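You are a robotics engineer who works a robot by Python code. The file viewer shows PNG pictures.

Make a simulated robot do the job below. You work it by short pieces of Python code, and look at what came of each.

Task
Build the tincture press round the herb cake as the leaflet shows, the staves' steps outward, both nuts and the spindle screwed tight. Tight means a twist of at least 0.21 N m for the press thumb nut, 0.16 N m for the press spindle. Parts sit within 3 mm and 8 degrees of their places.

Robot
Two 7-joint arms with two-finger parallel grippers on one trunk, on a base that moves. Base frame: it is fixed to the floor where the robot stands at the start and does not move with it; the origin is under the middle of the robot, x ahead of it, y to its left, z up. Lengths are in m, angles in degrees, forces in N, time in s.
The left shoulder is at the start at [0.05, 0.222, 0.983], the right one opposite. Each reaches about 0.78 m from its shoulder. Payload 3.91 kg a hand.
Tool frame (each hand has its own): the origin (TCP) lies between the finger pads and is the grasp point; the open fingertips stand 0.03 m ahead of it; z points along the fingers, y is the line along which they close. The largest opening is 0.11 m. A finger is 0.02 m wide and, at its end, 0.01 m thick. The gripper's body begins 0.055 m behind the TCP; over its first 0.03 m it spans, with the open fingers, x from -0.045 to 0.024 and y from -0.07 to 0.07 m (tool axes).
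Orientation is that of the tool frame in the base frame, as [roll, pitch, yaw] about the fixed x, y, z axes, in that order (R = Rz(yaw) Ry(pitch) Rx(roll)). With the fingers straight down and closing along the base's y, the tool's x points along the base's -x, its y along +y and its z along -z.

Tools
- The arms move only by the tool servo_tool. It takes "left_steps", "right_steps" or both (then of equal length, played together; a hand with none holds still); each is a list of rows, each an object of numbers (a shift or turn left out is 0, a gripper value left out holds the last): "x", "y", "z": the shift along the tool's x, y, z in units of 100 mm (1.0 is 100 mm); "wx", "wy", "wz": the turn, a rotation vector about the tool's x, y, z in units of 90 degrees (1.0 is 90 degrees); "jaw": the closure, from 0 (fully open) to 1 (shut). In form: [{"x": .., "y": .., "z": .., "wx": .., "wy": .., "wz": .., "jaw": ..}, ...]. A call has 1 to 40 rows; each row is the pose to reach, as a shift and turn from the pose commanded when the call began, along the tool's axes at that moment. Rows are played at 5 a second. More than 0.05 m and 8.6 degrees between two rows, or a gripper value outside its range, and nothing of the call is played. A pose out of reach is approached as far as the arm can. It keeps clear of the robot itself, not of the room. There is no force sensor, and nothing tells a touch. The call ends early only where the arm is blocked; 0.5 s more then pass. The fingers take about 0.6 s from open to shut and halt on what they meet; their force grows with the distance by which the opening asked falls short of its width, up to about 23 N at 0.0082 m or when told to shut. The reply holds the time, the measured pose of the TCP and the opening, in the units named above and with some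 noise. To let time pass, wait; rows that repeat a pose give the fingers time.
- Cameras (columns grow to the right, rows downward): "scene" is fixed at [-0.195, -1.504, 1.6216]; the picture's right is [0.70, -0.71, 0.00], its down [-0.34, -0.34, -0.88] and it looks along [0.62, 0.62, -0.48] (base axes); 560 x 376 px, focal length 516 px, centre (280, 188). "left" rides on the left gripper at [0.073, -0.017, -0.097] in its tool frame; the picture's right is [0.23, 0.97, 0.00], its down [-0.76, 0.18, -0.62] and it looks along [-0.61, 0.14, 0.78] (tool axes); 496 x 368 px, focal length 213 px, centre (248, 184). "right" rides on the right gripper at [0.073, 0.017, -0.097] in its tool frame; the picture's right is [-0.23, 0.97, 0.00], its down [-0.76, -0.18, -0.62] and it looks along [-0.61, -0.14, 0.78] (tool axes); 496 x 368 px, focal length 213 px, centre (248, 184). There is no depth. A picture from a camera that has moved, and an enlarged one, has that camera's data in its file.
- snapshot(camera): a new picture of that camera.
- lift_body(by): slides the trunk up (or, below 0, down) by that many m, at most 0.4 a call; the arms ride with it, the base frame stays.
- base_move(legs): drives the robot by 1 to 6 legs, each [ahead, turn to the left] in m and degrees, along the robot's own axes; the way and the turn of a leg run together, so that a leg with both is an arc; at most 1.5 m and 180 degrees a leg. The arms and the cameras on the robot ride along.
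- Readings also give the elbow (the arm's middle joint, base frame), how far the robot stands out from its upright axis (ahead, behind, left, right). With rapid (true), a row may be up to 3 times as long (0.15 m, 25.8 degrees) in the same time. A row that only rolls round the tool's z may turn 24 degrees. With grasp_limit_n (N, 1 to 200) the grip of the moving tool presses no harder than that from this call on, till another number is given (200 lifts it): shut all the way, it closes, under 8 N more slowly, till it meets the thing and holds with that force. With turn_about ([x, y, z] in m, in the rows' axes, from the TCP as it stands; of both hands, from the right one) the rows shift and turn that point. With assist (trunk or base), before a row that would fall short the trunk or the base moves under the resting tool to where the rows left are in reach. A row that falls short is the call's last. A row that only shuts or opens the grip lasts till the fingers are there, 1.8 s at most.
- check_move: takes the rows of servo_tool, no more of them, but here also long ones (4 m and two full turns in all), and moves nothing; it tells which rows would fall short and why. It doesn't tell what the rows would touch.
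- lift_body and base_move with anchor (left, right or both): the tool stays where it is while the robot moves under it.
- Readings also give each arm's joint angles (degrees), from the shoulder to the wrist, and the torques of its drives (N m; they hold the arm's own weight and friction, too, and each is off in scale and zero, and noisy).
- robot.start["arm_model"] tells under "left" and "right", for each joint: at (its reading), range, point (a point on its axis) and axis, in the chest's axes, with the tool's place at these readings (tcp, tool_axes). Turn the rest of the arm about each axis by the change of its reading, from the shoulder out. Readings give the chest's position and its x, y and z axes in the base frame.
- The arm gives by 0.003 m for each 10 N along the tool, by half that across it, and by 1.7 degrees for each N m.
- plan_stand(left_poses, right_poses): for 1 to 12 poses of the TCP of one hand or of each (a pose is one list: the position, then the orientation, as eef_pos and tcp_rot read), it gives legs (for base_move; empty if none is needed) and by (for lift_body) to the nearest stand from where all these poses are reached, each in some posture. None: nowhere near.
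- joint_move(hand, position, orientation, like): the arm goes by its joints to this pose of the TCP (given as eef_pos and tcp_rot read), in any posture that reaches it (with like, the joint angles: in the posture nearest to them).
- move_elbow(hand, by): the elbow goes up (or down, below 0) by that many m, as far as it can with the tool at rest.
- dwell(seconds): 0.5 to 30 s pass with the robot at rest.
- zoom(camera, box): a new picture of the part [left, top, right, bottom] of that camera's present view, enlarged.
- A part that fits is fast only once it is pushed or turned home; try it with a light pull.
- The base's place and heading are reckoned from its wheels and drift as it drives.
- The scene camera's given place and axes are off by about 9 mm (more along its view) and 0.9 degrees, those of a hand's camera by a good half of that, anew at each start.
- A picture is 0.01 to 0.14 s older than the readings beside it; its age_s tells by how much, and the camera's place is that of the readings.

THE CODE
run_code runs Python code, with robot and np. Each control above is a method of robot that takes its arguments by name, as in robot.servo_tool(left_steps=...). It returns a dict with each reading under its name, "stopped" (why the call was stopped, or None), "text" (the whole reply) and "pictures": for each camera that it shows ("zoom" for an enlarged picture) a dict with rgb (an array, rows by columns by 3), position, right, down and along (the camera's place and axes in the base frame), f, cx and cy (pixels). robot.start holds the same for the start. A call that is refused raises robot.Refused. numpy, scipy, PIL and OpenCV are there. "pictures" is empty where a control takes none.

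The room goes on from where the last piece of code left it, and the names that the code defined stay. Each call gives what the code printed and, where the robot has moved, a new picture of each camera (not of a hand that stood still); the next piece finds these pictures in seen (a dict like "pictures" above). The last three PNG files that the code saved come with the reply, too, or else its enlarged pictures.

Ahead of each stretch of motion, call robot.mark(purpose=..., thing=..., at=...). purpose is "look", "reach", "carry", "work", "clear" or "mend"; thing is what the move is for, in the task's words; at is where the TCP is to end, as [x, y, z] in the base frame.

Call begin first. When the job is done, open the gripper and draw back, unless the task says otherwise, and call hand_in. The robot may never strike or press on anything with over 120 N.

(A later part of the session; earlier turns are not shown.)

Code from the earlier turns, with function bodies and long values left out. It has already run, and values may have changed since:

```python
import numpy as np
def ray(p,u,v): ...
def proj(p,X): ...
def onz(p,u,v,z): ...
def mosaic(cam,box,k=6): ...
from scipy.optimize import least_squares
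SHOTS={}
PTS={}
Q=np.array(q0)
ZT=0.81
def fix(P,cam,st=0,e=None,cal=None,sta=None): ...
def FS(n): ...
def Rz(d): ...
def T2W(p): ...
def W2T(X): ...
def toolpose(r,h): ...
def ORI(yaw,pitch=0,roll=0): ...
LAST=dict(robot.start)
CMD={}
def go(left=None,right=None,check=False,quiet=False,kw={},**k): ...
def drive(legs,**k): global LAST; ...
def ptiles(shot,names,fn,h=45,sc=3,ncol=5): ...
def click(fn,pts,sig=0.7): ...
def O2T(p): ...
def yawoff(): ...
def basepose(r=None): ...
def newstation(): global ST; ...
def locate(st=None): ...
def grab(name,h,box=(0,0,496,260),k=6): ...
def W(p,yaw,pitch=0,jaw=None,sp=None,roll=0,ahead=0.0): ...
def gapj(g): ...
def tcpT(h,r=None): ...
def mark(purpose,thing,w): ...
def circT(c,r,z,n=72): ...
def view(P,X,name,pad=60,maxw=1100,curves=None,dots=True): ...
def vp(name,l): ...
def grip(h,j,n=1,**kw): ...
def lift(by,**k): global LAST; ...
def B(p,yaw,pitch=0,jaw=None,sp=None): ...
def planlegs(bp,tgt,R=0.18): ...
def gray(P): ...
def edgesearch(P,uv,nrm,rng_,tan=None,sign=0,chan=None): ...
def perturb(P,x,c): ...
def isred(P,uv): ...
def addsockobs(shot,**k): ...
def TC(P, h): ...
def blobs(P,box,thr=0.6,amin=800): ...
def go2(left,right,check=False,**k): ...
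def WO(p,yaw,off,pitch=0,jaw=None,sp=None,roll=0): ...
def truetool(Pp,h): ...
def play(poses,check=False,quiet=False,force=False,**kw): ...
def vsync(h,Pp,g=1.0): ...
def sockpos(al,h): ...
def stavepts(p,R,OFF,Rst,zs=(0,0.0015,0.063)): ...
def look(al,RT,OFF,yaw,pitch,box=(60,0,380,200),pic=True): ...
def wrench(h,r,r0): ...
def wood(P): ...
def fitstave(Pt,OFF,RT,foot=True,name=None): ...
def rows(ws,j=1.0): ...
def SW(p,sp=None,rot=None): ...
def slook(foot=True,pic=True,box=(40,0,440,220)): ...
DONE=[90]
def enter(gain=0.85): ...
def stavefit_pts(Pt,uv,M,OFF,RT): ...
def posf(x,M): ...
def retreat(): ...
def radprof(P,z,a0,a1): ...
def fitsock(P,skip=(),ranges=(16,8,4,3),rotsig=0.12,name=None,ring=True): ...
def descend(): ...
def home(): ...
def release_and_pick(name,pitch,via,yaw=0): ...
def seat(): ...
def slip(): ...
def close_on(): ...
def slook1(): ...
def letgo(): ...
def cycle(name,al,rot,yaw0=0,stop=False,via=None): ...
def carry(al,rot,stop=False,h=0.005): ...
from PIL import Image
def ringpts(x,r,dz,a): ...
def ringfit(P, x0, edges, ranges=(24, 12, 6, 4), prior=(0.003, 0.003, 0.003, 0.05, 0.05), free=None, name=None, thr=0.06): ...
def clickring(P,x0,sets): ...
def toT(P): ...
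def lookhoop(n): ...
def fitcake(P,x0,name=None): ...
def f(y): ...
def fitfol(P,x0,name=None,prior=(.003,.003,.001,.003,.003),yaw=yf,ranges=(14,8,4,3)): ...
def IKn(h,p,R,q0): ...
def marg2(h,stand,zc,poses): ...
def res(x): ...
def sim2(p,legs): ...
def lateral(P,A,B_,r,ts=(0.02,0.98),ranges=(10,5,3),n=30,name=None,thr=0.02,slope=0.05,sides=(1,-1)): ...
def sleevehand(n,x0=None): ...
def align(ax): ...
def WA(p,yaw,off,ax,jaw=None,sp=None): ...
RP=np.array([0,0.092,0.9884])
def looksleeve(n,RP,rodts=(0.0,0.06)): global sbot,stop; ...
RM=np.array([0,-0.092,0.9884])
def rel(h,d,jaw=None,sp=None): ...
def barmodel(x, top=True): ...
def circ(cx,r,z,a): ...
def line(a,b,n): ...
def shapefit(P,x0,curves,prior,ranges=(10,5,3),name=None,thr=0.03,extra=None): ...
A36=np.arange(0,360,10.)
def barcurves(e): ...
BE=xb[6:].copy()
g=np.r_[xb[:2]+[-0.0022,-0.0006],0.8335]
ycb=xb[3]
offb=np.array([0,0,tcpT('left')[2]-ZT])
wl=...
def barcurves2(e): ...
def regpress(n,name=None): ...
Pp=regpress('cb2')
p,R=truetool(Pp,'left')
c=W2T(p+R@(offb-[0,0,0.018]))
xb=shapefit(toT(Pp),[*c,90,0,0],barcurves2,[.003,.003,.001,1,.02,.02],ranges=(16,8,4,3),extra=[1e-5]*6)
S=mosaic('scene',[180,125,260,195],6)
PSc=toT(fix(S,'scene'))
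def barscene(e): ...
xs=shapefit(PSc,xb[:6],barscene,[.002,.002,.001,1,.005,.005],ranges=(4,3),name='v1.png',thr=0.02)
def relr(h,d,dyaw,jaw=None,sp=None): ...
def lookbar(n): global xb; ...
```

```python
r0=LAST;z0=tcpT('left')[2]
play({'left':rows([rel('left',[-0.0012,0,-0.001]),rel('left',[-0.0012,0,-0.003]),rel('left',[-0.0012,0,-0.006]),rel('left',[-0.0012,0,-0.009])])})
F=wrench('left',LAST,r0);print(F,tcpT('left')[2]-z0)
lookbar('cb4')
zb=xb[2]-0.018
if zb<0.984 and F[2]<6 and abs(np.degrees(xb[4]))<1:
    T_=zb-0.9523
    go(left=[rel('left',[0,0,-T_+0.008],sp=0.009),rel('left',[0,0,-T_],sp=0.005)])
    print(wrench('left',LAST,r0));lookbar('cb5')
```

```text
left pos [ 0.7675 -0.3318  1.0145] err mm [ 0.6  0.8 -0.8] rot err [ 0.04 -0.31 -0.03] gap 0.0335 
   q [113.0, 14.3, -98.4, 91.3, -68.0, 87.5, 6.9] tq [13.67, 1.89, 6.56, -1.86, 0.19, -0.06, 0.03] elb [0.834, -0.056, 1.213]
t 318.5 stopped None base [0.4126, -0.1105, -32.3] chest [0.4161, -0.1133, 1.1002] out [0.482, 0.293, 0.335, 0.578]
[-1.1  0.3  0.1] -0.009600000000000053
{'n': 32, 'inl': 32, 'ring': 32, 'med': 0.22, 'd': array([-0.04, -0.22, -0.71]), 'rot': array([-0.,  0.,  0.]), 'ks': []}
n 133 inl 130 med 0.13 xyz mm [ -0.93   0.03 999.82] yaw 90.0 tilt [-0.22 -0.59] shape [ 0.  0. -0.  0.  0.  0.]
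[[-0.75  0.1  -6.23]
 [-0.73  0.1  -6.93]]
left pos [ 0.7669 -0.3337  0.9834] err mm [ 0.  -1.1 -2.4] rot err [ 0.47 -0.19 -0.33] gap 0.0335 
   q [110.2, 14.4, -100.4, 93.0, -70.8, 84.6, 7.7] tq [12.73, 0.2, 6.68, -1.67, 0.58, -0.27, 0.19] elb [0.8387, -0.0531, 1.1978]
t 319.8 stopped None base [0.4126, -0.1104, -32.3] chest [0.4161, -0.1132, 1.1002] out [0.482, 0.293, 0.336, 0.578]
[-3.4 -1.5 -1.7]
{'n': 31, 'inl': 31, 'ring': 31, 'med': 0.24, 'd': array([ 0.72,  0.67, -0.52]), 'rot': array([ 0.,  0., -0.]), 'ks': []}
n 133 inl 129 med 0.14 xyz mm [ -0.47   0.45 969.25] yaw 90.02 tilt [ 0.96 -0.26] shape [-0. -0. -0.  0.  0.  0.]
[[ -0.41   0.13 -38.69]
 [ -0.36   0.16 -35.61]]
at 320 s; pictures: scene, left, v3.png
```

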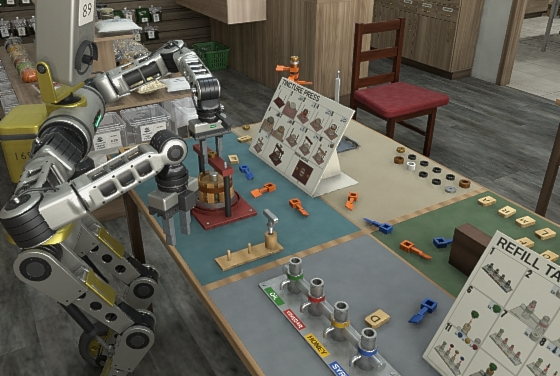

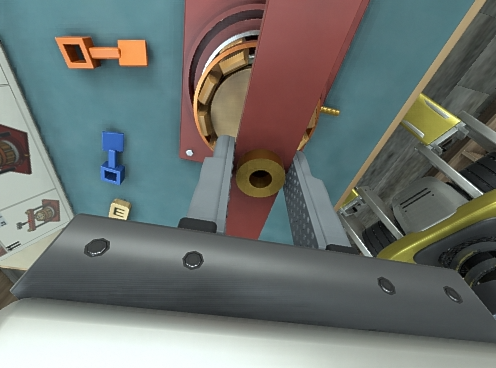

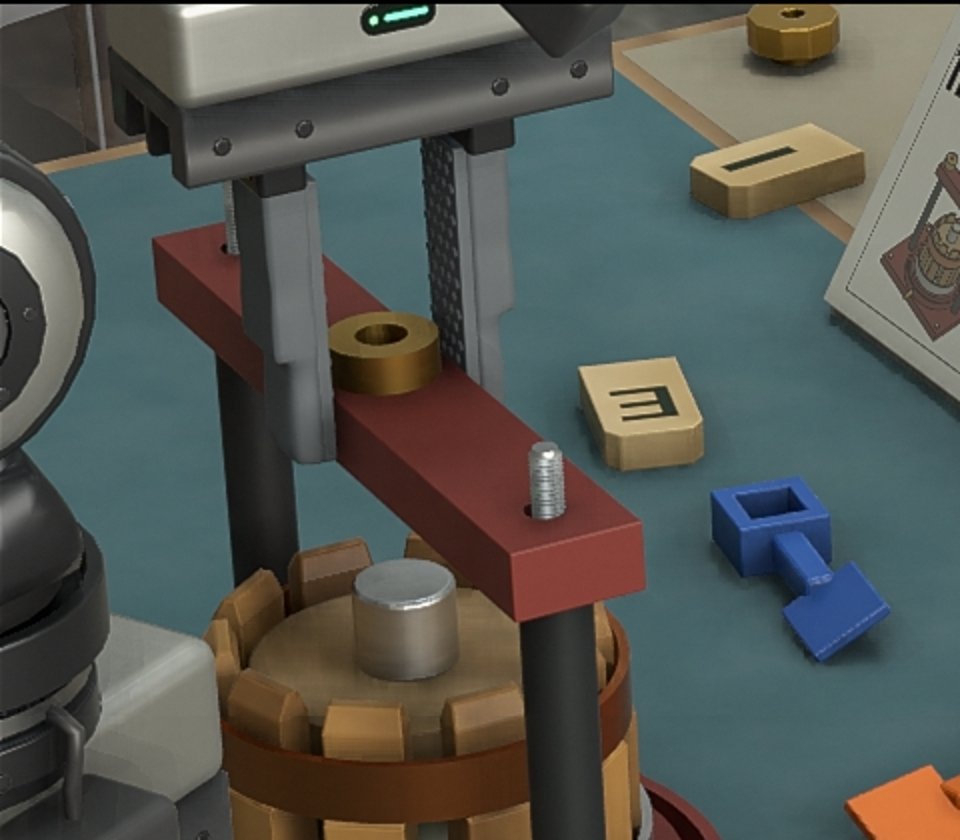

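```python
mark('clear','crossbar',CMD['left'])
grip('left',gapj(0.056))
lookbar('cb6')
S=mosaic('scene',[180,125,260,195],6);PSc=toT(fix(S,'scene'))
xs=shapefit(PSc,np.r_[xb[:4],0,0],barscene,[.0003,.0003,.001,1,.02,.005],ranges=(4,3),name='v1.png',thr=0.02)
```

```text
left pos [ 0.7673 -0.3316  0.9831] err mm [ 0.4  1.  -2.7] rot err [ 0.12  0.08 -0.03] gap 0.056 
   q [110.1, 14.6, -100.3, 93.3, -70.7, 84.3, 8.1] tq [12.14, 1.07, 5.78, -1.79, 0.02, -0.09, 0.08] elb [0.8423, -0.0533, 1.1951]
t 320.4 stopped None base [0.4126, -0.1104, -32.3] chest [0.4158, -0.1132, 1.1002] out [0.483, 0.293, 0.337, 0.578]
{'n': 35, 'inl': 34, 'ring': 34, 'med': 0.23, 'd': array([-0.19, -0.25, -1.23]), 'rot': array([ 0.03, -0.02, -0.  ]), 'ks': []}
n 124 inl 119 med 0.25 xyz mm [ -0.55  -0.23 967.62] yaw 89.97 tilt [0.76 0.36] shape [-0.  0. -0. -0.  0.  0.]
[[ -0.61  -0.48 -39.99]
 [ -0.71  -0.46 -37.57]]
n 128 inl 122 med 0.4 xyz mm [ -0.82  -0.04 968.47] yaw 89.87 tilt [ 0.18 -0.02] shape []
at 320 s; pictures: scene, left, v3.png, v1.png
```

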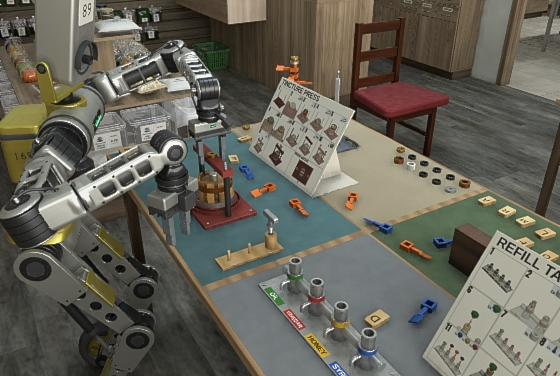

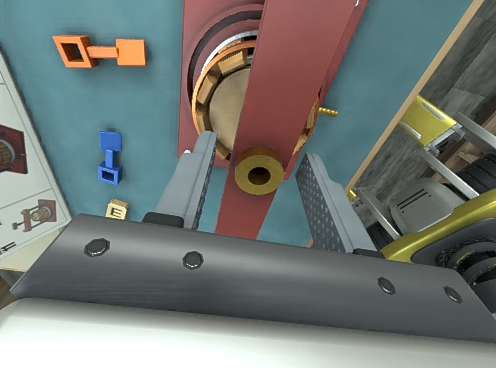

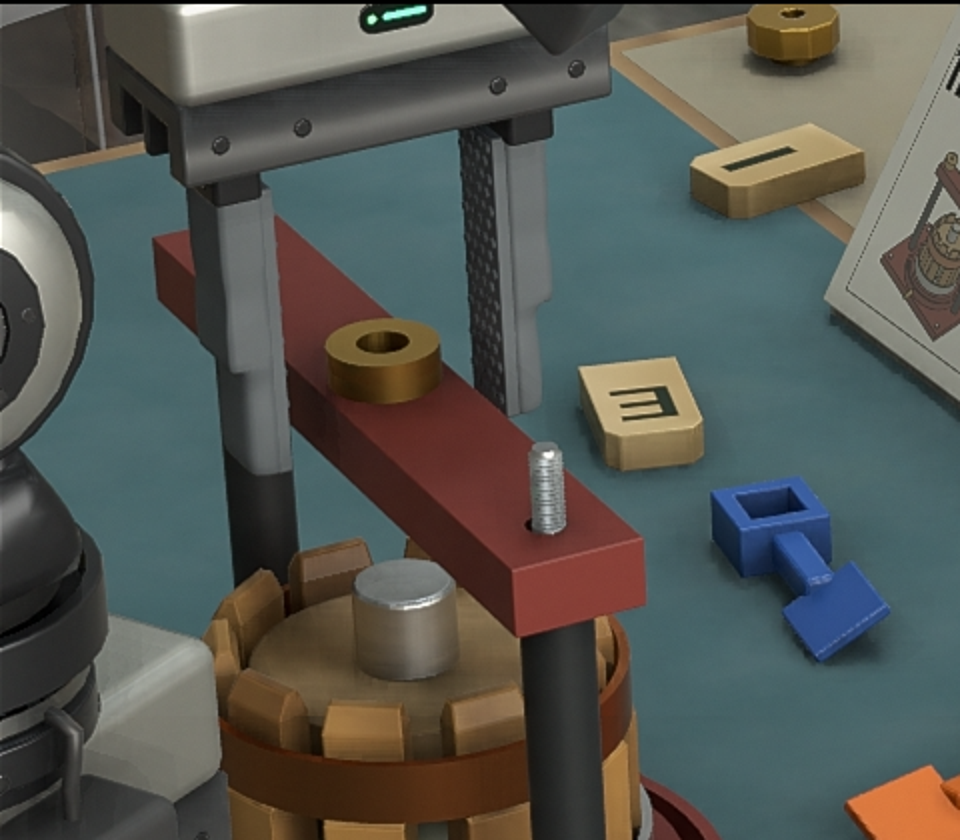

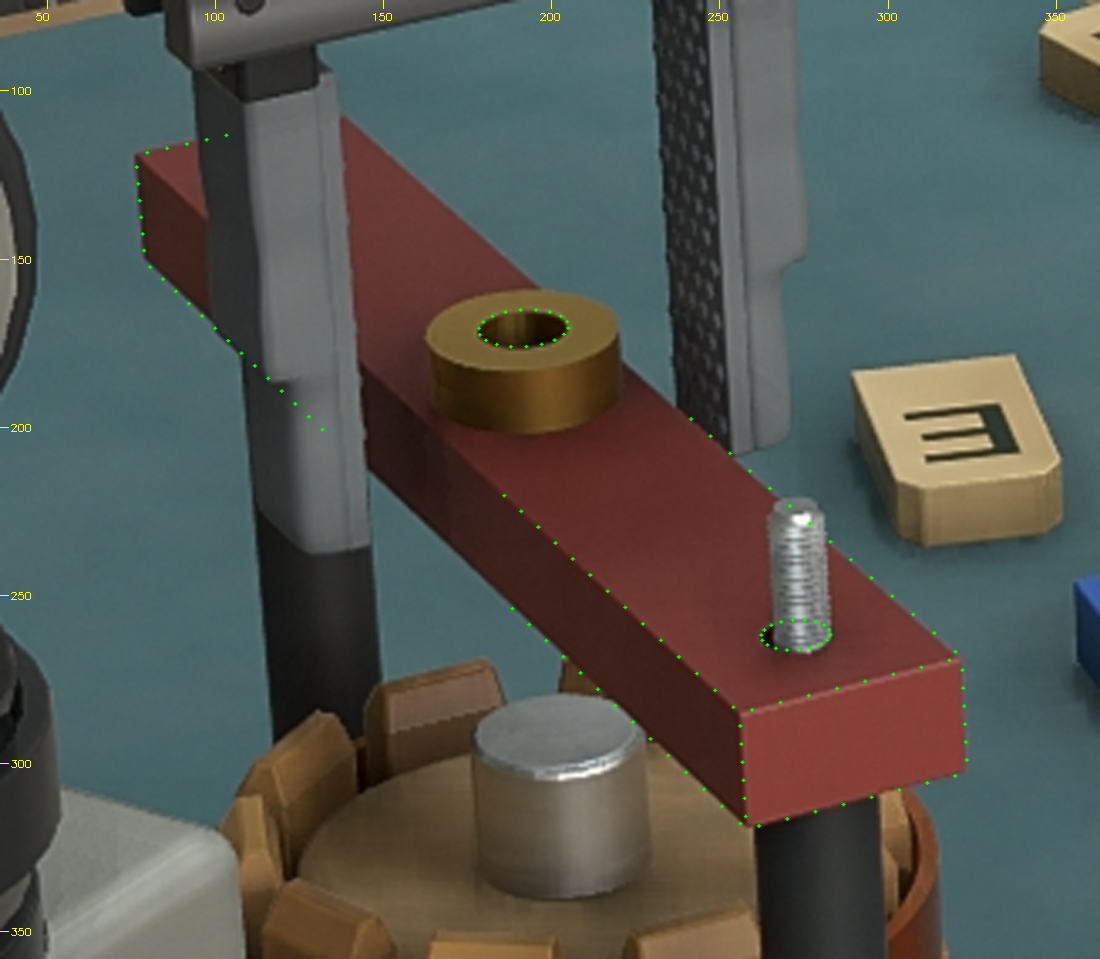

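```python
def deca(r,z,ks=range(10),n=4):
    out=[]
    for k in ks:
        a=np.radians(36*k);e=np.array([np.cos(a),np.sin(a),0]);t=np.array([-np.sin(a),np.cos(a),0]);hw=r*np.tan(np.radians(18))*0.7
        out.append(line(e*r-t*hw+[0,0,z],e*r+t*hw+[0,0,z],n))
    return out
nA=W2T(PTS['nutA']);nB=W2T(PTS['nutB']);print(nA,nB)
PSn=toT(fix(mosaic('scene',[230,115,265,145],6),'scene'))
view(PSn,np.array([nA,nA-[0,0,0.016]]),'v1.png',pad=45)
PL7=toT(FS('L7a'));view(PL7,np.array([nB,nB-[0,0,0.016]]),'v2.png',pad=80)
good=[]
for n,s_ in SHOTS.items():
    if s_['cam']=='scene': continue
    P_=toT(FS(n));H_,W_=P_['rgb'].shape[:2]
    for nm,q in(('A',nA),('B',nB)):
        d=q-P_['position']
        if d@P_['along']>0:
            u,v=proj(P_,q)
            if 0<u<W_ and 0<v<H_: good.append((round(float(np.linalg.norm(d)),2),nm,n,int(u),int(v)))
print(sorted(good)[:14])
```

```text
[0.3639 0.5042 0.8167] [0.4064 0.3799 0.8168]
[(0.57, 'A', 'R2', 1481, 75), (0.59, 'B', 'L7a', 2632, 1110), (0.64, 'B', 'R2', 1438, 395), (0.65, 'A', 'L13', 837, 1169), (0.65, 'B', 'R4', 2049, 150), (0.69, 'B', 'L13', 593, 1155), (0.69, 'B', 'L9', 1371, 1557), (0.74, 'A', 'R4', 1955, 422), (0.97, 'A', 'L1', 1253, 761), (1.0, 'B', 'L1', 1070, 726), (1.01, 'B', 'R0', 2026, 1084), (1.04, 'A', 'R0', 2233, 1054)]
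at 320 s; pictures: v1.png, v2.png
```

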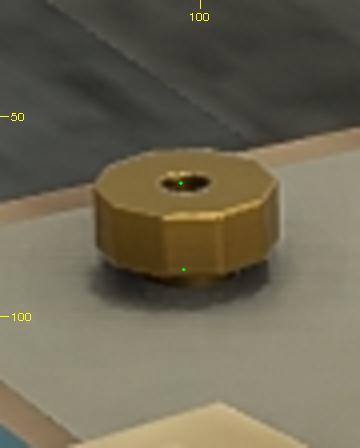

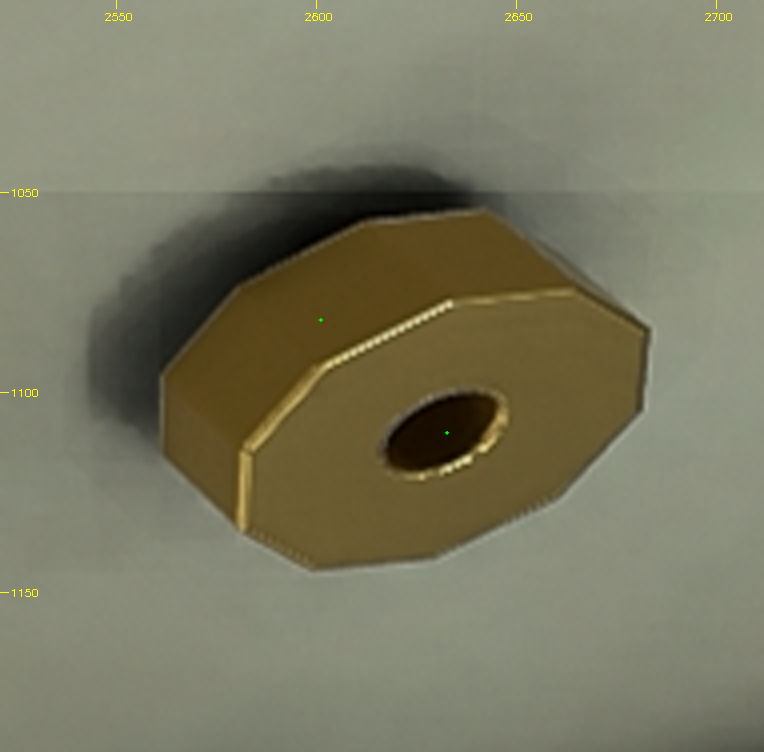

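```python
pts=vp('v2.png',[(243,452),(323,368),(452,303),(573,291),(650,329),(643,409),(558,497),(435,558),(312,571),(240,531)])
X=np.array([onz(PL7,u,v,0.8165)[:2] for u,v in pts]);c=X.mean(0);an=np.degrees(np.arctan2(*(X-c)[:,::-1].T));print(c,np.linalg.norm(X-c,axis=1).round(4),np.round(an%36,1))
lo=vp('v2.png',[(161,377),(240,288),(367,221),(486,209)])
for (u,v),x in zip(lo,X[:4]): print(least_squares(lambda z:onz(PL7,u,v,z[0])[:2]-x,[0.805]).x)
PR2=toT(FS('R2'));view(PR2,np.array([nA,nA-[0,0,0.016]]),'v1.png',pad=70)
view(PL7,np.array([[0.285,0.32,ZT],[0.43,0.32,1.07],[0.48,0.32,ZT],nB,[0.548,0.43,ZT]]),'v3.png',pad=120,maxw=1200)
```

```text
[0.4065 0.3797] [0.016  0.0155 0.0155 0.0154 0.016  0.0159 0.0157 0.0157 0.0158 0.0159] [28.1 29.5 28.1 28.3 28.8 29.6 29.2 29.1 27.9 28. ]
[0.8058]
[0.8055]
[0.8053]
[0.8054]
at 320 s; pictures: v1.png, v3.png
```

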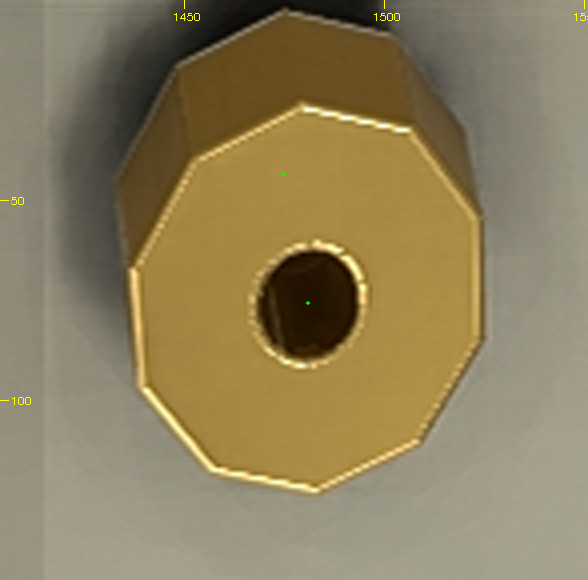

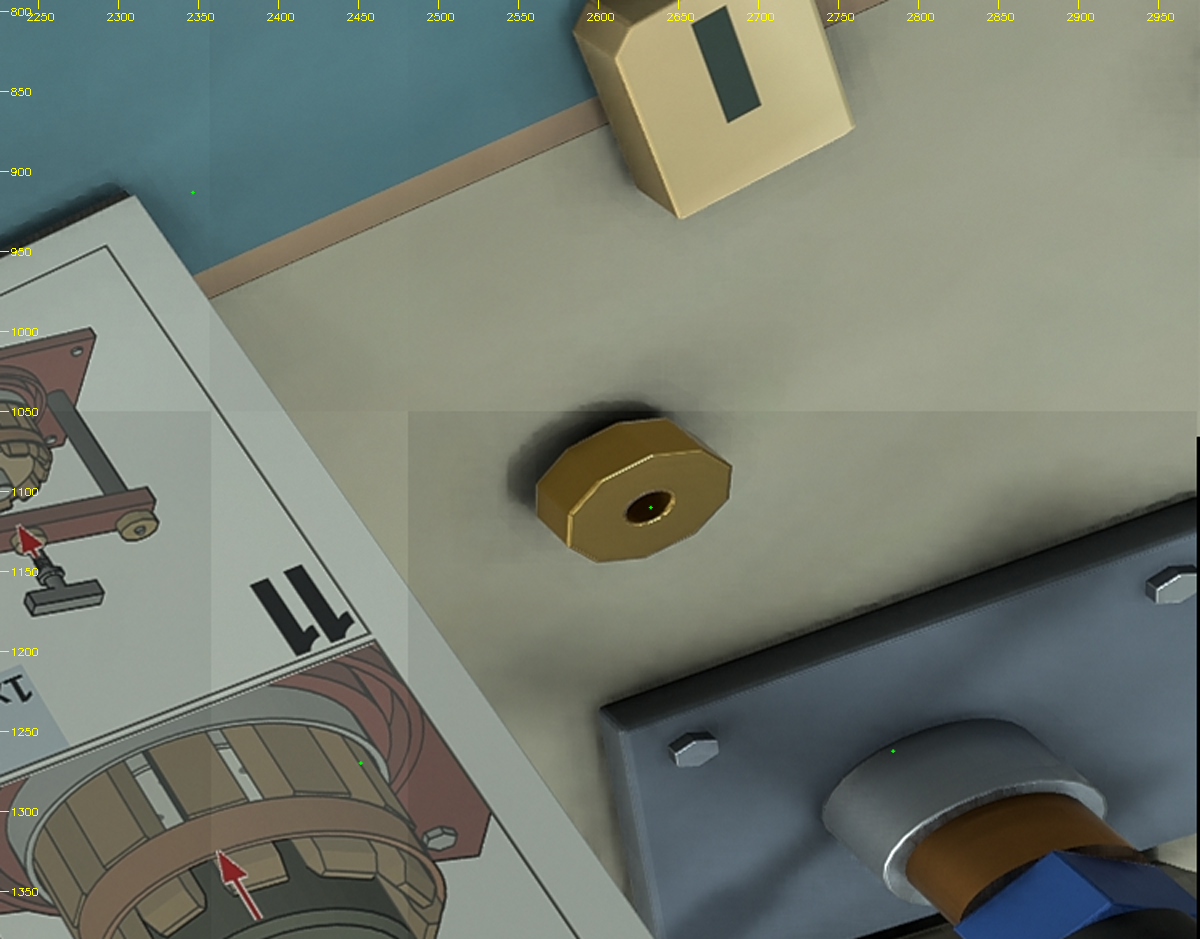

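```python
pts=vp('v1.png',[(131,268),(195,159),(301,103),(412,128),(483,219),(484,337),(420,442),(316,492),(211,470),(139,386)])
X=np.array([onz(PR2,u,v,0.8165)[:2] for u,v in pts]);c=X.mean(0);an=np.degrees(np.arctan2(*(X-c)[:,::-1].T));print(c,np.linalg.norm(X-c,axis=1).round(4),np.round(an%36,1));aA=np.mean(an%36)
e=vp('v3.png',[(135,196),(655,938)]);c0=onz(PL7,*e[0],ZT+0.003);print('leaflet corner',c0)
for v_ in(c0[1],):
    d=ray(PL7,*e[1]);d=d[1] if isinstance(d,tuple) else d;print(PL7['position']+d*(v_-PL7['position'][1])/d[1])
bp=basepose();zc=LAST['chest position'][2]
def tipw(p,yaw,pit): return np.array(p)-ORI(yaw,pit)[:,2]*0.03
for pit in(14,17,20,24,28):
    print(pit,marg2('left',bp,zc,[(tipw([0.3639,0.5042,0.806],aA,pit),aA,pit),(tipw([0.3639,0.5042,0.85],aA,pit),aA,pit),(tipw([0.4065,0.3797,0.806],-7.3,pit),-7.3,pit),(tipw([0.4065,0.3797,0.806],28.7,pit),28.7,pit)]),'|',marg2('left',bp,zc,[(tipw([0,-0.092,0.995],y,pit),y,pit) for y in(130,90,45,0,-45)]))
```

```text
[0.3641 0.5041] [0.0159 0.0155 0.0157 0.0157 0.0159 0.0158 0.0158 0.0158 0.0157 0.0159] [12.2 11.7 11.8 11.6 11.4 12.6 12.1 11.4 11.3 11.2]
leaflet corner [0.2768 0.3093 0.8035]
[0.3487 0.3093 0.9417]
14 4:-99(-184) 4:-99(-184) 4:-99(-183) 4:-99(-143) | 2:5(26) 2:3(-9) 2:9(-44) 2:17(-80) 2:26(-123)
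17 4:8(-178) 4:20(-171) 4:-99(-183) 4:-99(-142) | 2:1(22) 2:0(-12) 2:7(-44) 2:17(-78) 2:27(-120)
20 4:27(-167) 4:32(-164) 4:-99(-183) 4:-99(-140) | 2:-4(16) 2:-4(-15) 2:5(-44) 2:16(-76) 2:28(-117)
24 4:38(-159) 4:42(-158) 4:6(-189) 4:-99(-137) | 2:-99(9) 2:-99(-27) 2:2(-44) 2:16(-73) 2:30(-114)
28 3:42(-152) 3:43(-152) 4:29(-176) 4:17(-132) | 2:-99(9) 2:-99(-28) 2:0(-45) 2:15(-70) 2:31(-110)
at 320 s; pictures: none, as the robot has not moved
```

```python
def marg3(h,stand,zc,poses,q7=0):
    out=[]
    for p,yaw,pitch,roll in poses:
        R=ORI(yaw,pitch,roll);pc=Rz(-stand[2])@(np.array(p)-R[:,2]*0.03-[stand[0],stand[1],zc])
        y=yaw-stand[2];q0=-110+(y if h=='left' else -y)
        q,m,j=IKn(h,pc,Rz(-stand[2])@R,[110,35,-100,100,-75,88,q0]);out.append('%d:%d(%d)'%(j,m,q[6]))
    return ' '.join(out)
print(ORI(280.7,0,10)[:,2])
A_=[0.3641,0.5041,0.8075];B_=[0.4065,0.3797,0.8075]
for st in[(-0.389,0.149,-42),(-0.389,0.149,-48),(-0.389,0.149,-55),(-0.38,0.14,-50)]:
  for zc_ in(1.05,1.1):
    print(st,zc_,'|',' | '.join(marg3('left',st,zc_,[(A_,299.7,0,r),(B_,280.7,0,r)]) for r in(5,8,11)),'|| rods',marg3('left',st,zc_,[([0,0.092,1.0],90,0,0),([0,0.092,0.975],90,0,0),([0,-0.092,1.0],90,0,0),([0,0,1.04],90,0,0)]))
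```

```text
[ 0.1706  0.0322 -0.9848]
(-0.389, 0.149, -42) 1.05 | 3:-99(108) 4:-99(100) | 4:23(111) 4:7(96) | 4:34(118) 4:27(107) || rods 6:16(14) 6:19(15) 6:23(11) 6:19(11)
(-0.389, 0.149, -42) 1.1 | 4:-99(100) 4:-99(99) | 4:17(108) 4:-99(87) | 4:30(116) 4:22(104) || rods 4:18(16) 4:16(17) 6:27(14) 6:23(15)
(-0.389, 0.149, -48) 1.05 | 4:6(100) 4:-99(99) | 4:28(111) 4:25(103) | 3:37(117) 4:35(108) || rods 6:12(18) 6:14(19) 6:22(15) 6:16(15)
(-0.389, 0.149, -48) 1.1 | 4:-99(95) 4:-99(89) | 4:23(108) 4:19(99) | 3:33(115) 4:31(106) || rods 4:13(19) 4:11(20) 6:26(18) 6:20(19)
(-0.389, 0.149, -55) 1.05 | 4:10(99) 4:18(96) | 4:28(109) 4:31(103) | 6:36(114) 3:37(108) || rods 6:6(23) 6:8(23) 6:20(19) 6:13(20)
(-0.389, 0.149, -55) 1.1 | 3:-99(93) 4:7(90) | 4:24(105) 4:27(100) | 3:22(113) 3:33(106) || rods 4:8(23) 4:6(22) 6:24(22) 6:17(23)
(-0.38, 0.14, -50) 1.05 | 4:20(105) 4:22(99) | 4:32(112) 4:33(105) | 6:38(117) 3:38(110) || rods 6:10(21) 4:12(22) 6:22(18) 6:15(19)
(-0.38, 0.14, -50) 1.1 | 4:11(99) 4:15(95) | 4:28(109) 4:30(103) | 3:29(115) 3:36(108) || rods 4:9(22) 4:7(22) 6:26(21) 6:19(22)
at 320 s; pictures: none, as the robot has not moved
```

```python
for rw in([{'wz':24/90}],[{'wz':23/90,'z':0.002}],[{'wz':20/90,'x':0.1}]):
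    try: print(robot.check_move(left_steps=rw)['text'][:200])
    except Exception as e: print('REF',e)
mark('reach','thumb nut',W([0.3641,0.5041,0.837],299.7))
wl=[W([0,0,1.02],90,sp=0.025),W([0.012,0.02,1.05],104,jaw=gapj(0.05)),W([0.08,0.2,1.05],150),W([0.15,0.37,1.0],200)]
go(left=wl)
drive([[0,-26]],anchor='left');print(basepose(),tcpT('left'),tcpT('right'));print(LAST['text'][:300])
newstation()
```

```text
every row is in reach
every row is in reach
every row is in reach
left pos [0.9863 0.0019 1.0002] err mm [0.6 0.7 0.2] rot err [0.1  0.02 0.09] gap 0.0496 
   q [125.0, 70.9, -116.2, 95.9, -78.5, 96.1, 64.8] tq [8.79, -5.02, 5.71, -0.43, -0.08, -0.06, -0.02] elb [0.8047, 0.2261, 1.1564]
t 324.2 stopped None base [0.4126, -0.1104, -32.3] chest [0.4155, -0.1116, 1.0986] out [0.485, 0.293, 0.561, 0.578]
left pos [0.9854 0.003  1.0019] err mm [0. 0. 0.] rot err [0. 0. 0.] gap 0.0496 
   q [108.4, 115.5, -82.1, 109.8, -89.3, 115.8, 61.5] tq [0.3, -3.0, 5.47, 0.39, 0.02, 0.03, -0.03] elb [0.8096, 0.1956, 1.066]
right pos [ 0.2288 -0.6098  0.9988] err mm [0. 0. 0.] rot err [0. 0. 0.] gap 0.0386 
   q [127.2, 89.8, -108.8, 114.4, -82.2, 106.8, -116.1] tq [6.85, -7.09, 4.48, -0.51, 0.1, -0.09, 0.03] elb [0.008, -0.4437, 1.1046]
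t 329.9 stopped None base [0.413, -0.1135, -58.4] chest [0.4154, -0.1116, 1.0983] out [0.38, 0.293, 0.645, 0.578]
(np.float64(-0.3887194601211796), np.float64(0.1515030670899313), np.float64(-47.45512955523212)) [0.1494 0.3717 1.0019] [-0.4778 -0.373   0.9988]
time: 329.9
left_eef_pos: [0.9854, 0.003, 1.0019]
left_tcp_rot: [-180.0, 0.0, 9.2]
left_finger_gap: 0.0496
left_joint angles: [108.4, 115.5, -82.1, 109.8, -89.3, 115.8, 61.5]
left_joint torques: [0.3, -3.0, 5.47, 0.39, 0.02, 0.03, -0.03]
left_elbow: [0.8096, 0.1956, 1.066]
right_eef_pos: [0.2288, -0
at 330 s; pictures: scene, right, left
```

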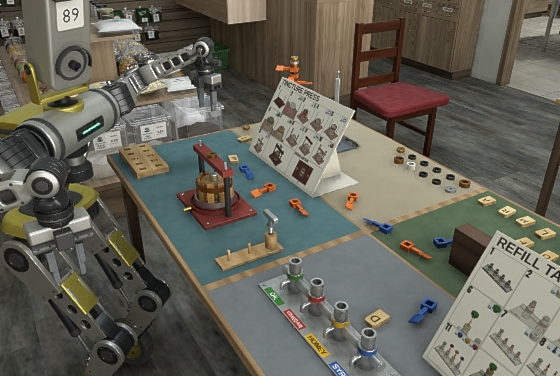

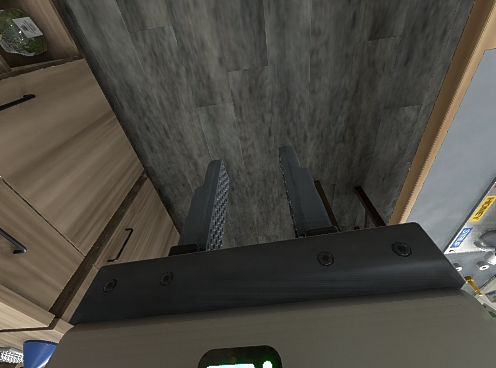

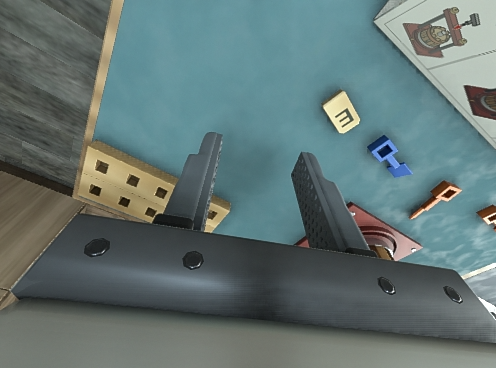

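```python
grab('L8a','left',(40,0,496,270))
P_=FS('L8a');vis=[]
for k,q in PTS.items():
    if (q-P_['position'])@P_['along']>0:
        u,v=proj(P_,q)
        if 0<u<P_['rgb'].shape[1] and 0<v<P_['rgb'].shape[0]: vis.append(k)
print(vis)
ptiles('L8a',vis,'t1.png',h=55,sc=2)
```

```text
['T_teal_f+', 'b++', 'b-+', 'rk_b-t', 'rk_f+t', 'rk_f-b', 'rk_f-t', 'rk_m-t', 'b+-', 'xb_c']
at 330 s; pictures: t1.png
```

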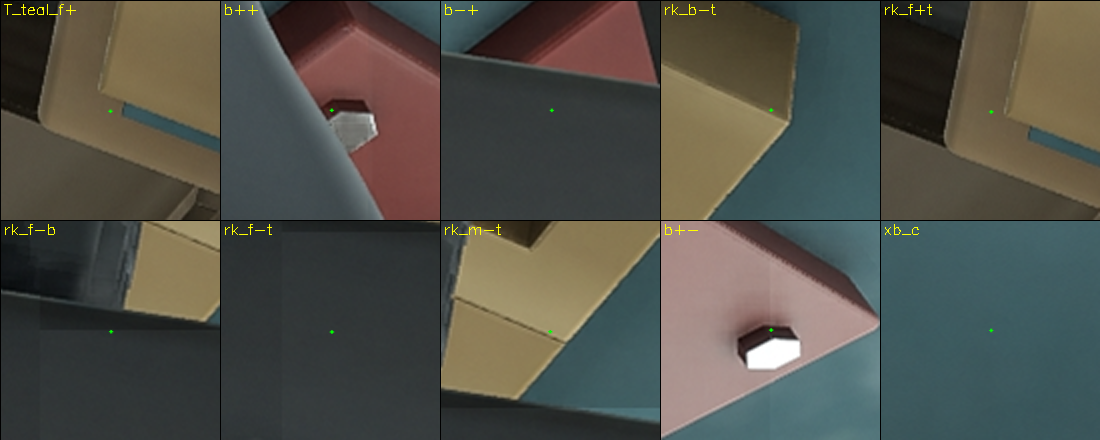

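```python
click('t1.png',[(123,114),(352,131),(789,123),(1006,117),(566,343),(773,354)])
locate()
nA=np.array([0.3641,0.5041,0.8165]);yA=aA+18+270;rA=9
wl=[W([0.27,0.46,0.93],262,roll=5,ahead=0.03,jaw=gapj(0.048)),W([nA[0],nA[1],0.862],yA-4,roll=rA,ahead=0.03),W([nA[0],nA[1],0.838],yA,roll=rA,ahead=0.03,sp=0.018)]
print(go(left=wl+[W([nA[0],nA[1],0.8075],yA,roll=rA,ahead=0.03)],check=True))
```

```text
STA [-0.0829 -0.0148 -0.0679] rms 1.18 max 3.5 base [ -0.3882   0.152  -46.9989]
every row is in reach
at 330 s; pictures: scene
```

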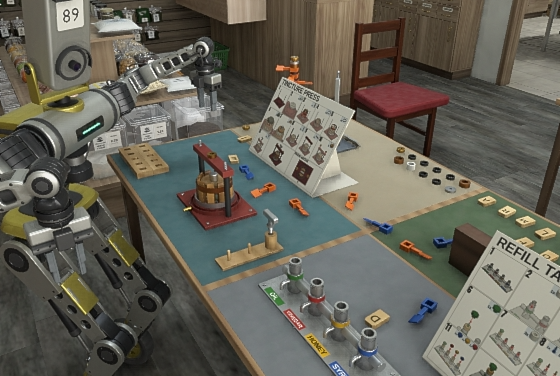

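```python
go(left=wl)
def nutcurves(e,ks=range(10),side=()): return deca(0.0150+e[0],0,ks)+[circ(0,0.0046+e[1],0,A36)]+deca(0.0150+e[0],-0.011,side)
P=grab('nA1','left',(190,50,330,190));PL=toT(FS('nA1'))
xn=shapefit(PL,[*nA,aA+18,0,0],nutcurves,[.005,.005,.0007,3,.003,.003],ranges=(30,16,8,4,3),name='v1.png',extra=[1e-4,5e-4],thr=0.04)
p,R=toolpose(LAST,'left');tp_=O2T(p+R[:,2]*0.03);print(tp_,xn[:3]-tp_)
```

```text
left pos [1.2178 0.0855 0.8661] err mm [-0.   1.4 -1.5] rot err [0.06 0.13 0.22] gap 0.0486 
   q [77.5, 85.5, -90.3, 32.9, -83.5, 74.3, 114.3] tq [4.59, 4.05, 3.07, -0.57, -0.12, -0.15, -0.03] elb [0.903, 0.0792, 1.0876]
t 333.3 stopped None base [0.413, -0.1135, -58.4] chest [0.4158, -0.1123, 1.0985] out [0.38, 0.293, 0.838, 0.578]
n 76 inl 66 med 0.51 xyz mm [364.22 505.7  816.1 ] yaw 30.98 tilt [-3.68  0.06] shape [-0.09 -0.28]
[0.3638 0.5055 0.8365] [ 0.0005  0.0002 -0.0204]
at 333 s; pictures: scene, left, v1.png
```

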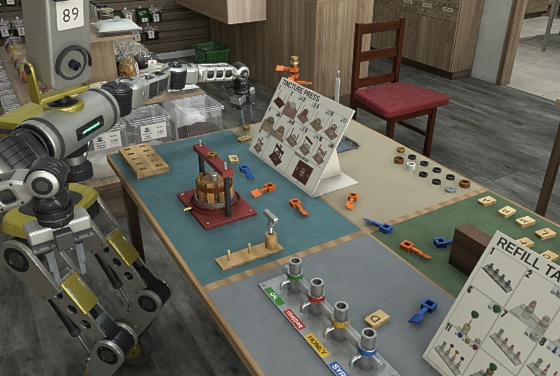

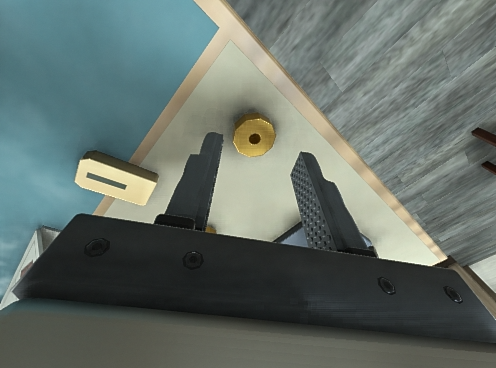

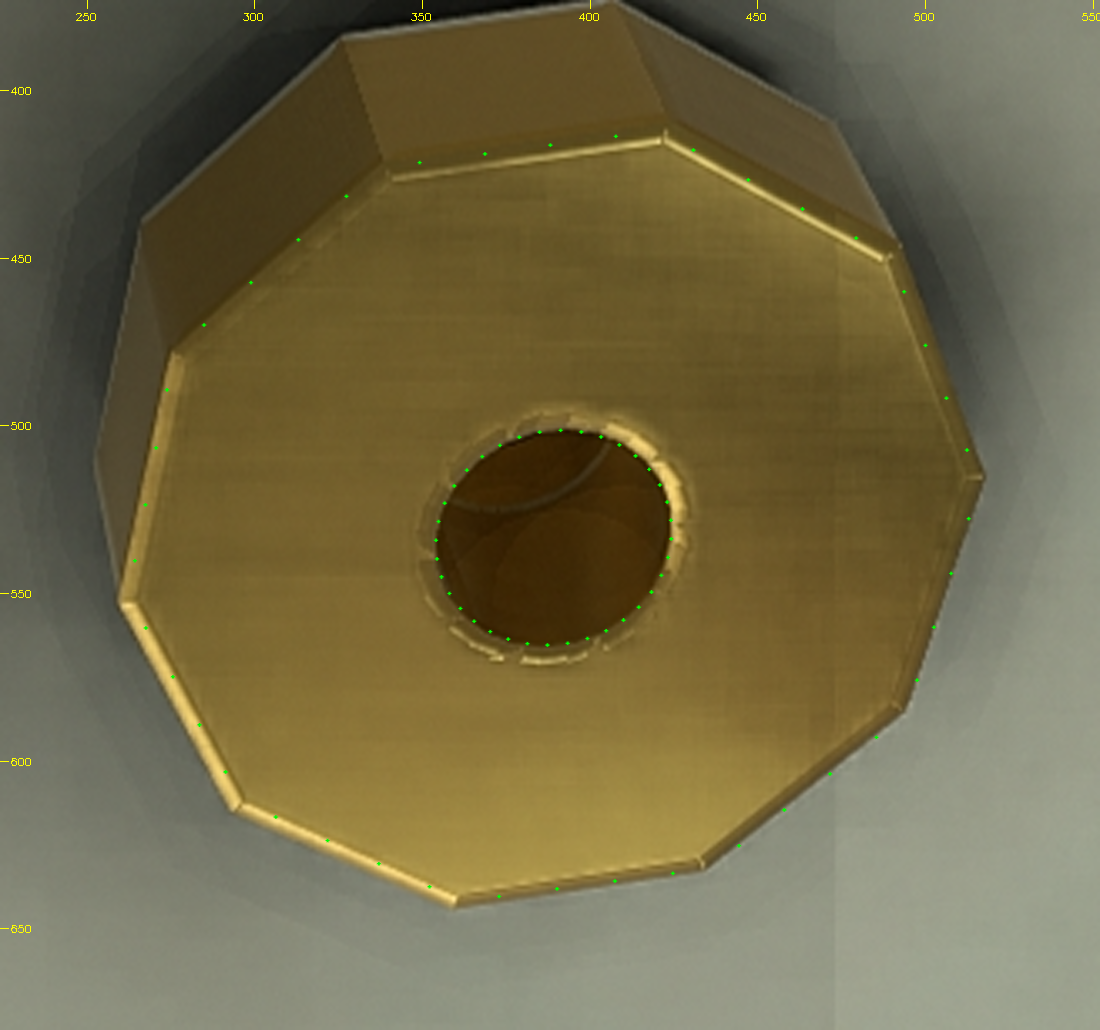

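```python
g=np.array([nA[0]+0.0008,nA[1]+0.0003,0.8078])
go(left=[W(g+[0,0,0.011],yA,roll=rA,ahead=0.03,sp=0.014,jaw=gapj(0.043)),W(g,yA,roll=rA,ahead=0.03,sp=0.006,jaw=gapj(0.039))])
p,R=toolpose(LAST,'left');tp_=O2T(p+R[:,2]*0.03);print(tp_)
P=grab('nA2','left',(200,100,320,220));Image.fromarray(P['rgb']).save('v2.png')
grip('left',1.0,grasp_limit_n=200)
P=grab('nA3','left',(200,100,320,220));Image.fromarray(P['rgb']).save('v1.png')
```

```text
left pos [1.219  0.0848 0.8365] err mm [ 0.4  0.5 -0.9] rot err [0.06 0.13 0.22] gap 0.0389 
   q [70.7, 82.5, -91.9, 28.3, -75.9, 69.8, 111.9] tq [4.69, 5.56, 2.49, -1.65, -0.03, -0.15, -0.01] elb [0.9093, 0.0703, 1.0794]
t 334.6 stopped None base [0.413, -0.1135, -58.5] chest [0.4157, -0.1123, 1.0985] out [0.38, 0.293, 0.839, 0.578]
[0.3651 0.505  0.8069]
left pos [1.219  0.0849 0.8363] err mm [ 0.4  0.6 -1.1] rot err [0.06 0.13 0.22] gap 0.032 
   q [70.7, 82.5, -91.9, 28.3, -75.8, 69.8, 111.9] tq [4.8, 5.17, 2.84, -1.78, -0.03, -0.15, 0.0] elb [0.9093, 0.0703, 1.0794]
t 335.2 stopped None base [0.413, -0.1135, -58.5] chest [0.4157, -0.1122, 1.0985] out [0.38, 0.293, 0.839, 0.578]
at 335 s; pictures: scene, left, v2.png, v1.png
```

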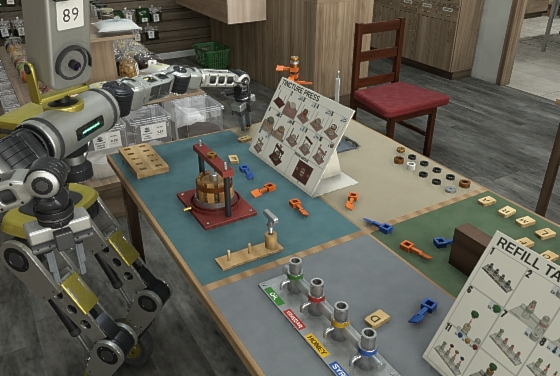

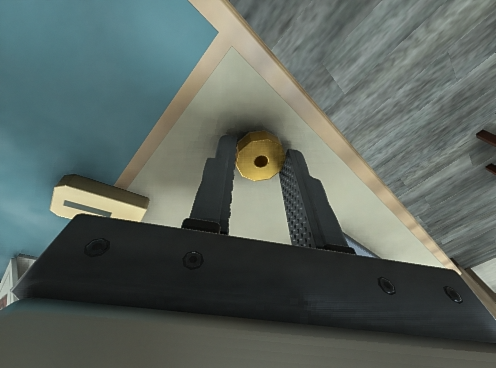

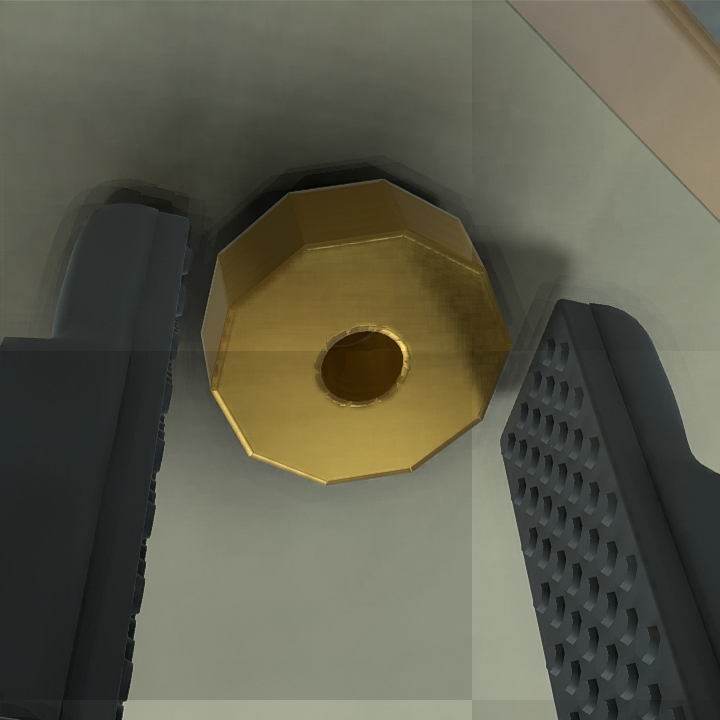

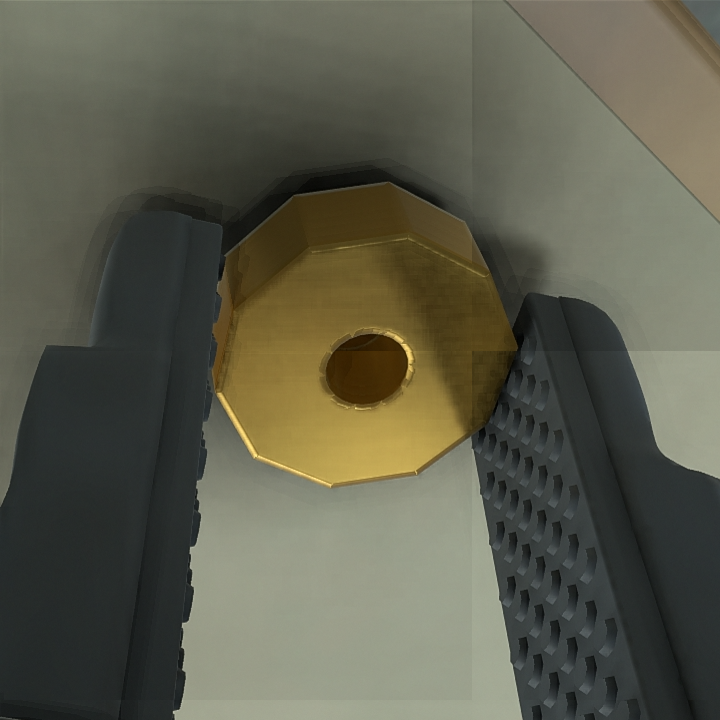

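```python
mark('carry','thumb nut',W([0,-0.092,1.02],yA))
go(left=[W(g+[0,0,0.015],yA,roll=rA,ahead=0.03,sp=0.012),W(g+[-0.02,-0.012,0.06],yA,roll=rA,ahead=0.03,sp=0.03)])
def virt(n,h,yaw,roll=0,pitch=0):
    """picture with camera in a frame where the tool has orientation ORI(yaw,pitch,roll) and the TCP is the origin"""
    P=TC(SHOTS[n],h);R=ORI(yaw,pitch,roll);o=dict(P);o.update(position=R@P['position'],right=R@P['right'],down=R@P['down'],along=R@P['along']);return o,R
def nutcurves2(e):
    return deca(0.0150,-0.0005,[0,1,2,3,7,8,9])+[circ(0,0.0043+e[0],-0.0005,A36)]+deca(0.0150,-0.0105,[4,5,6])
P=grab('nA4','left',(200,100,320,220));Pv,Rv=virt('nA4','left',-90,rA)
x0=np.r_[Rv@[0,0,0.03]+[0,0,0.0097],0,0,0]
def nutcurves3(e):
    return deca(0.0150,-0.0004,[4,5,6,7,8,9])+[circ(0,0.0043+e[0],-0.0004,A36)]+deca(0.0150,-0.0106,[1,2,3,4])
xn=shapefit(Pv,x0,nutcurves3,[.002,.002,.001,3,.05,.05],ranges=(20,12,6,3),name='v1.png',extra=[2e-4],thr=0.03)
```

```text
left pos [1.1977 0.0768 0.8987] err mm [1.  0.3 1.3] rot err [0.16 0.16 0.22] gap 0.032 
   q [80.2, 93.3, -84.9, 48.6, -91.4, 79.6, 122.6] tq [4.18, 2.82, 4.77, -0.59, -0.12, -0.04, -0.03] elb [0.8872, 0.115, 1.1013]
t 336.7 stopped None base [0.413, -0.1135, -58.5] chest [0.4158, -0.1122, 1.0985] out [0.38, 0.293, 0.817, 0.578]
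n 76 inl 69 med 0.75 xyz mm [  3.38   2.2  -18.08] yaw 0.77 tilt [-1.9   2.48] shape [0.02]
at 337 s; pictures: scene, left, v1.png
```

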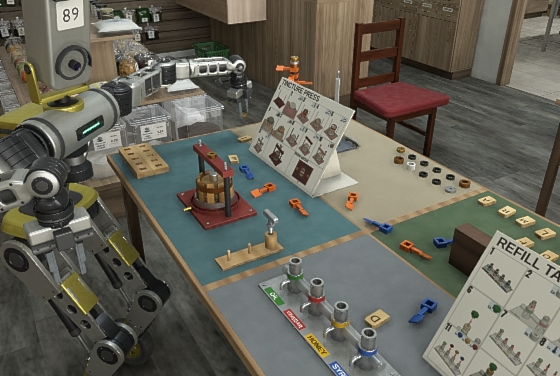

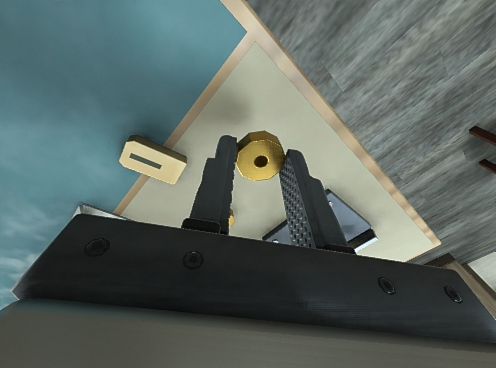

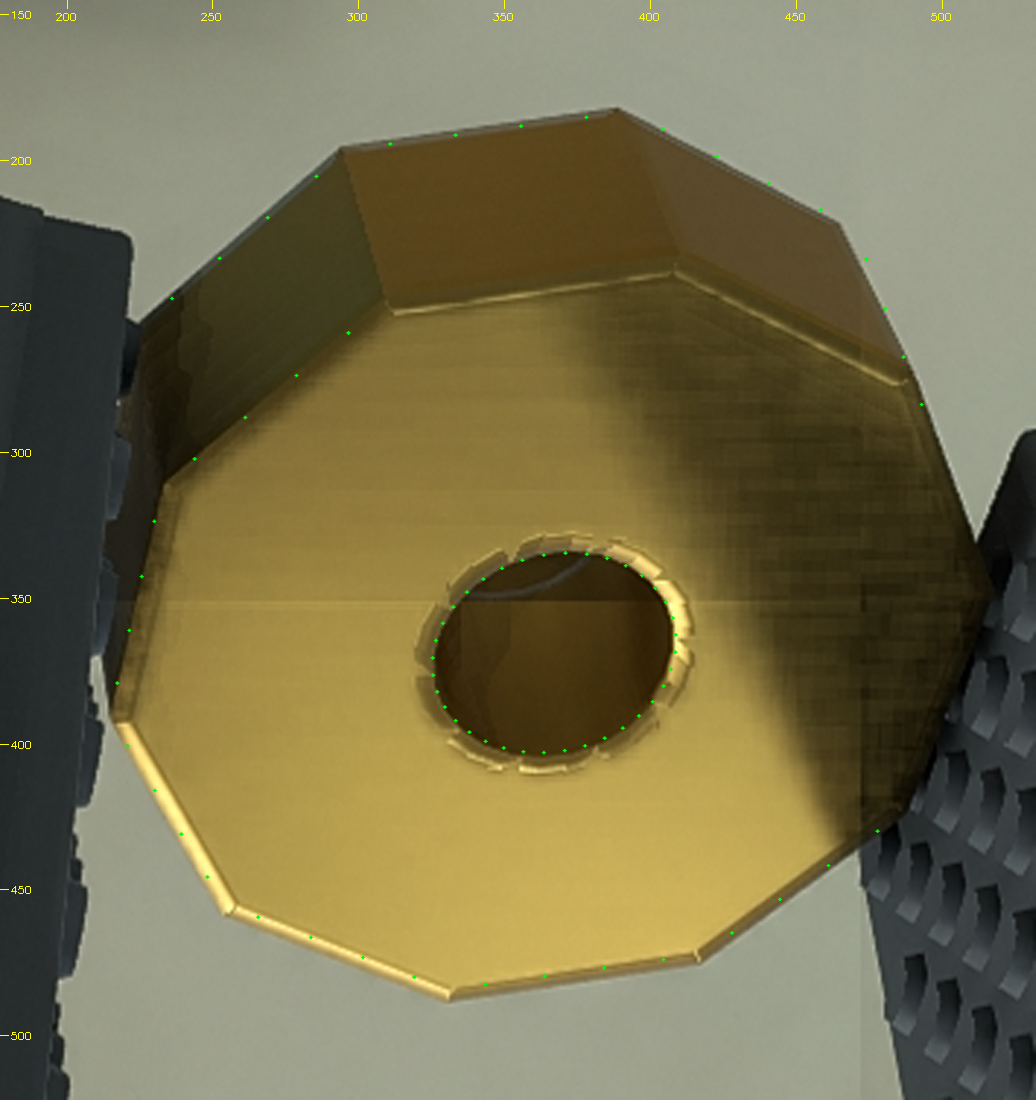

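```python
def nutc4(e):
    ap=0.0151+e[0]
    return deca(ap-0.0002,-0.0002+e[1],[6,7,8,9])+deca(ap,-0.0106+e[2],[2,3,4])+[circ(0,0.0043+e[3],-0.0005+e[4],A36)]
Pv2,Rv=virt('nA2','left',-90,rA)
x2=shapefit(Pv2,x0,nutc4,[.002,.002,.0003,3,.001,.001],ranges=(20,12,6,3,2.5),name='v2.png',extra=[3e-4,1e-5,1e-3,3e-4,5e-4],thr=0.03)
NE=x2[6:].copy()
nutc5=lambda e:nutc4(NE)
for n in('nA2','nA3','nA4'):
    Pv,Rv=virt(n,'left',-90,rA)
    xn=shapefit(Pv,x2[:6],nutc5,[.002,.002,.002,3,.1,.1],ranges=(10,6,3,2.5),name='v1.png',thr=0.03)
```

```text
n 64 inl 64 med 0.3 xyz mm [  3.15   1.88 -19.94] yaw -0.27 tilt [ 0.01 -0.01] shape [ 0.24 -0.    0.78  0.01  1.08]
n 64 inl 64 med 0.22 xyz mm [  3.14   1.93 -19.87] yaw -0.44 tilt [ 0.88 -0.55] shape []
n 64 inl 64 med 0.15 xyz mm [  3.62   1.83 -19.61] yaw -0.3 tilt [-0.1  -0.54] shape []
n 64 inl 64 med 0.24 xyz mm [  3.78   1.54 -20.07] yaw -0.03 tilt [-0.96 -0.23] shape []
at 337 s; pictures: v2.png, v1.png
```

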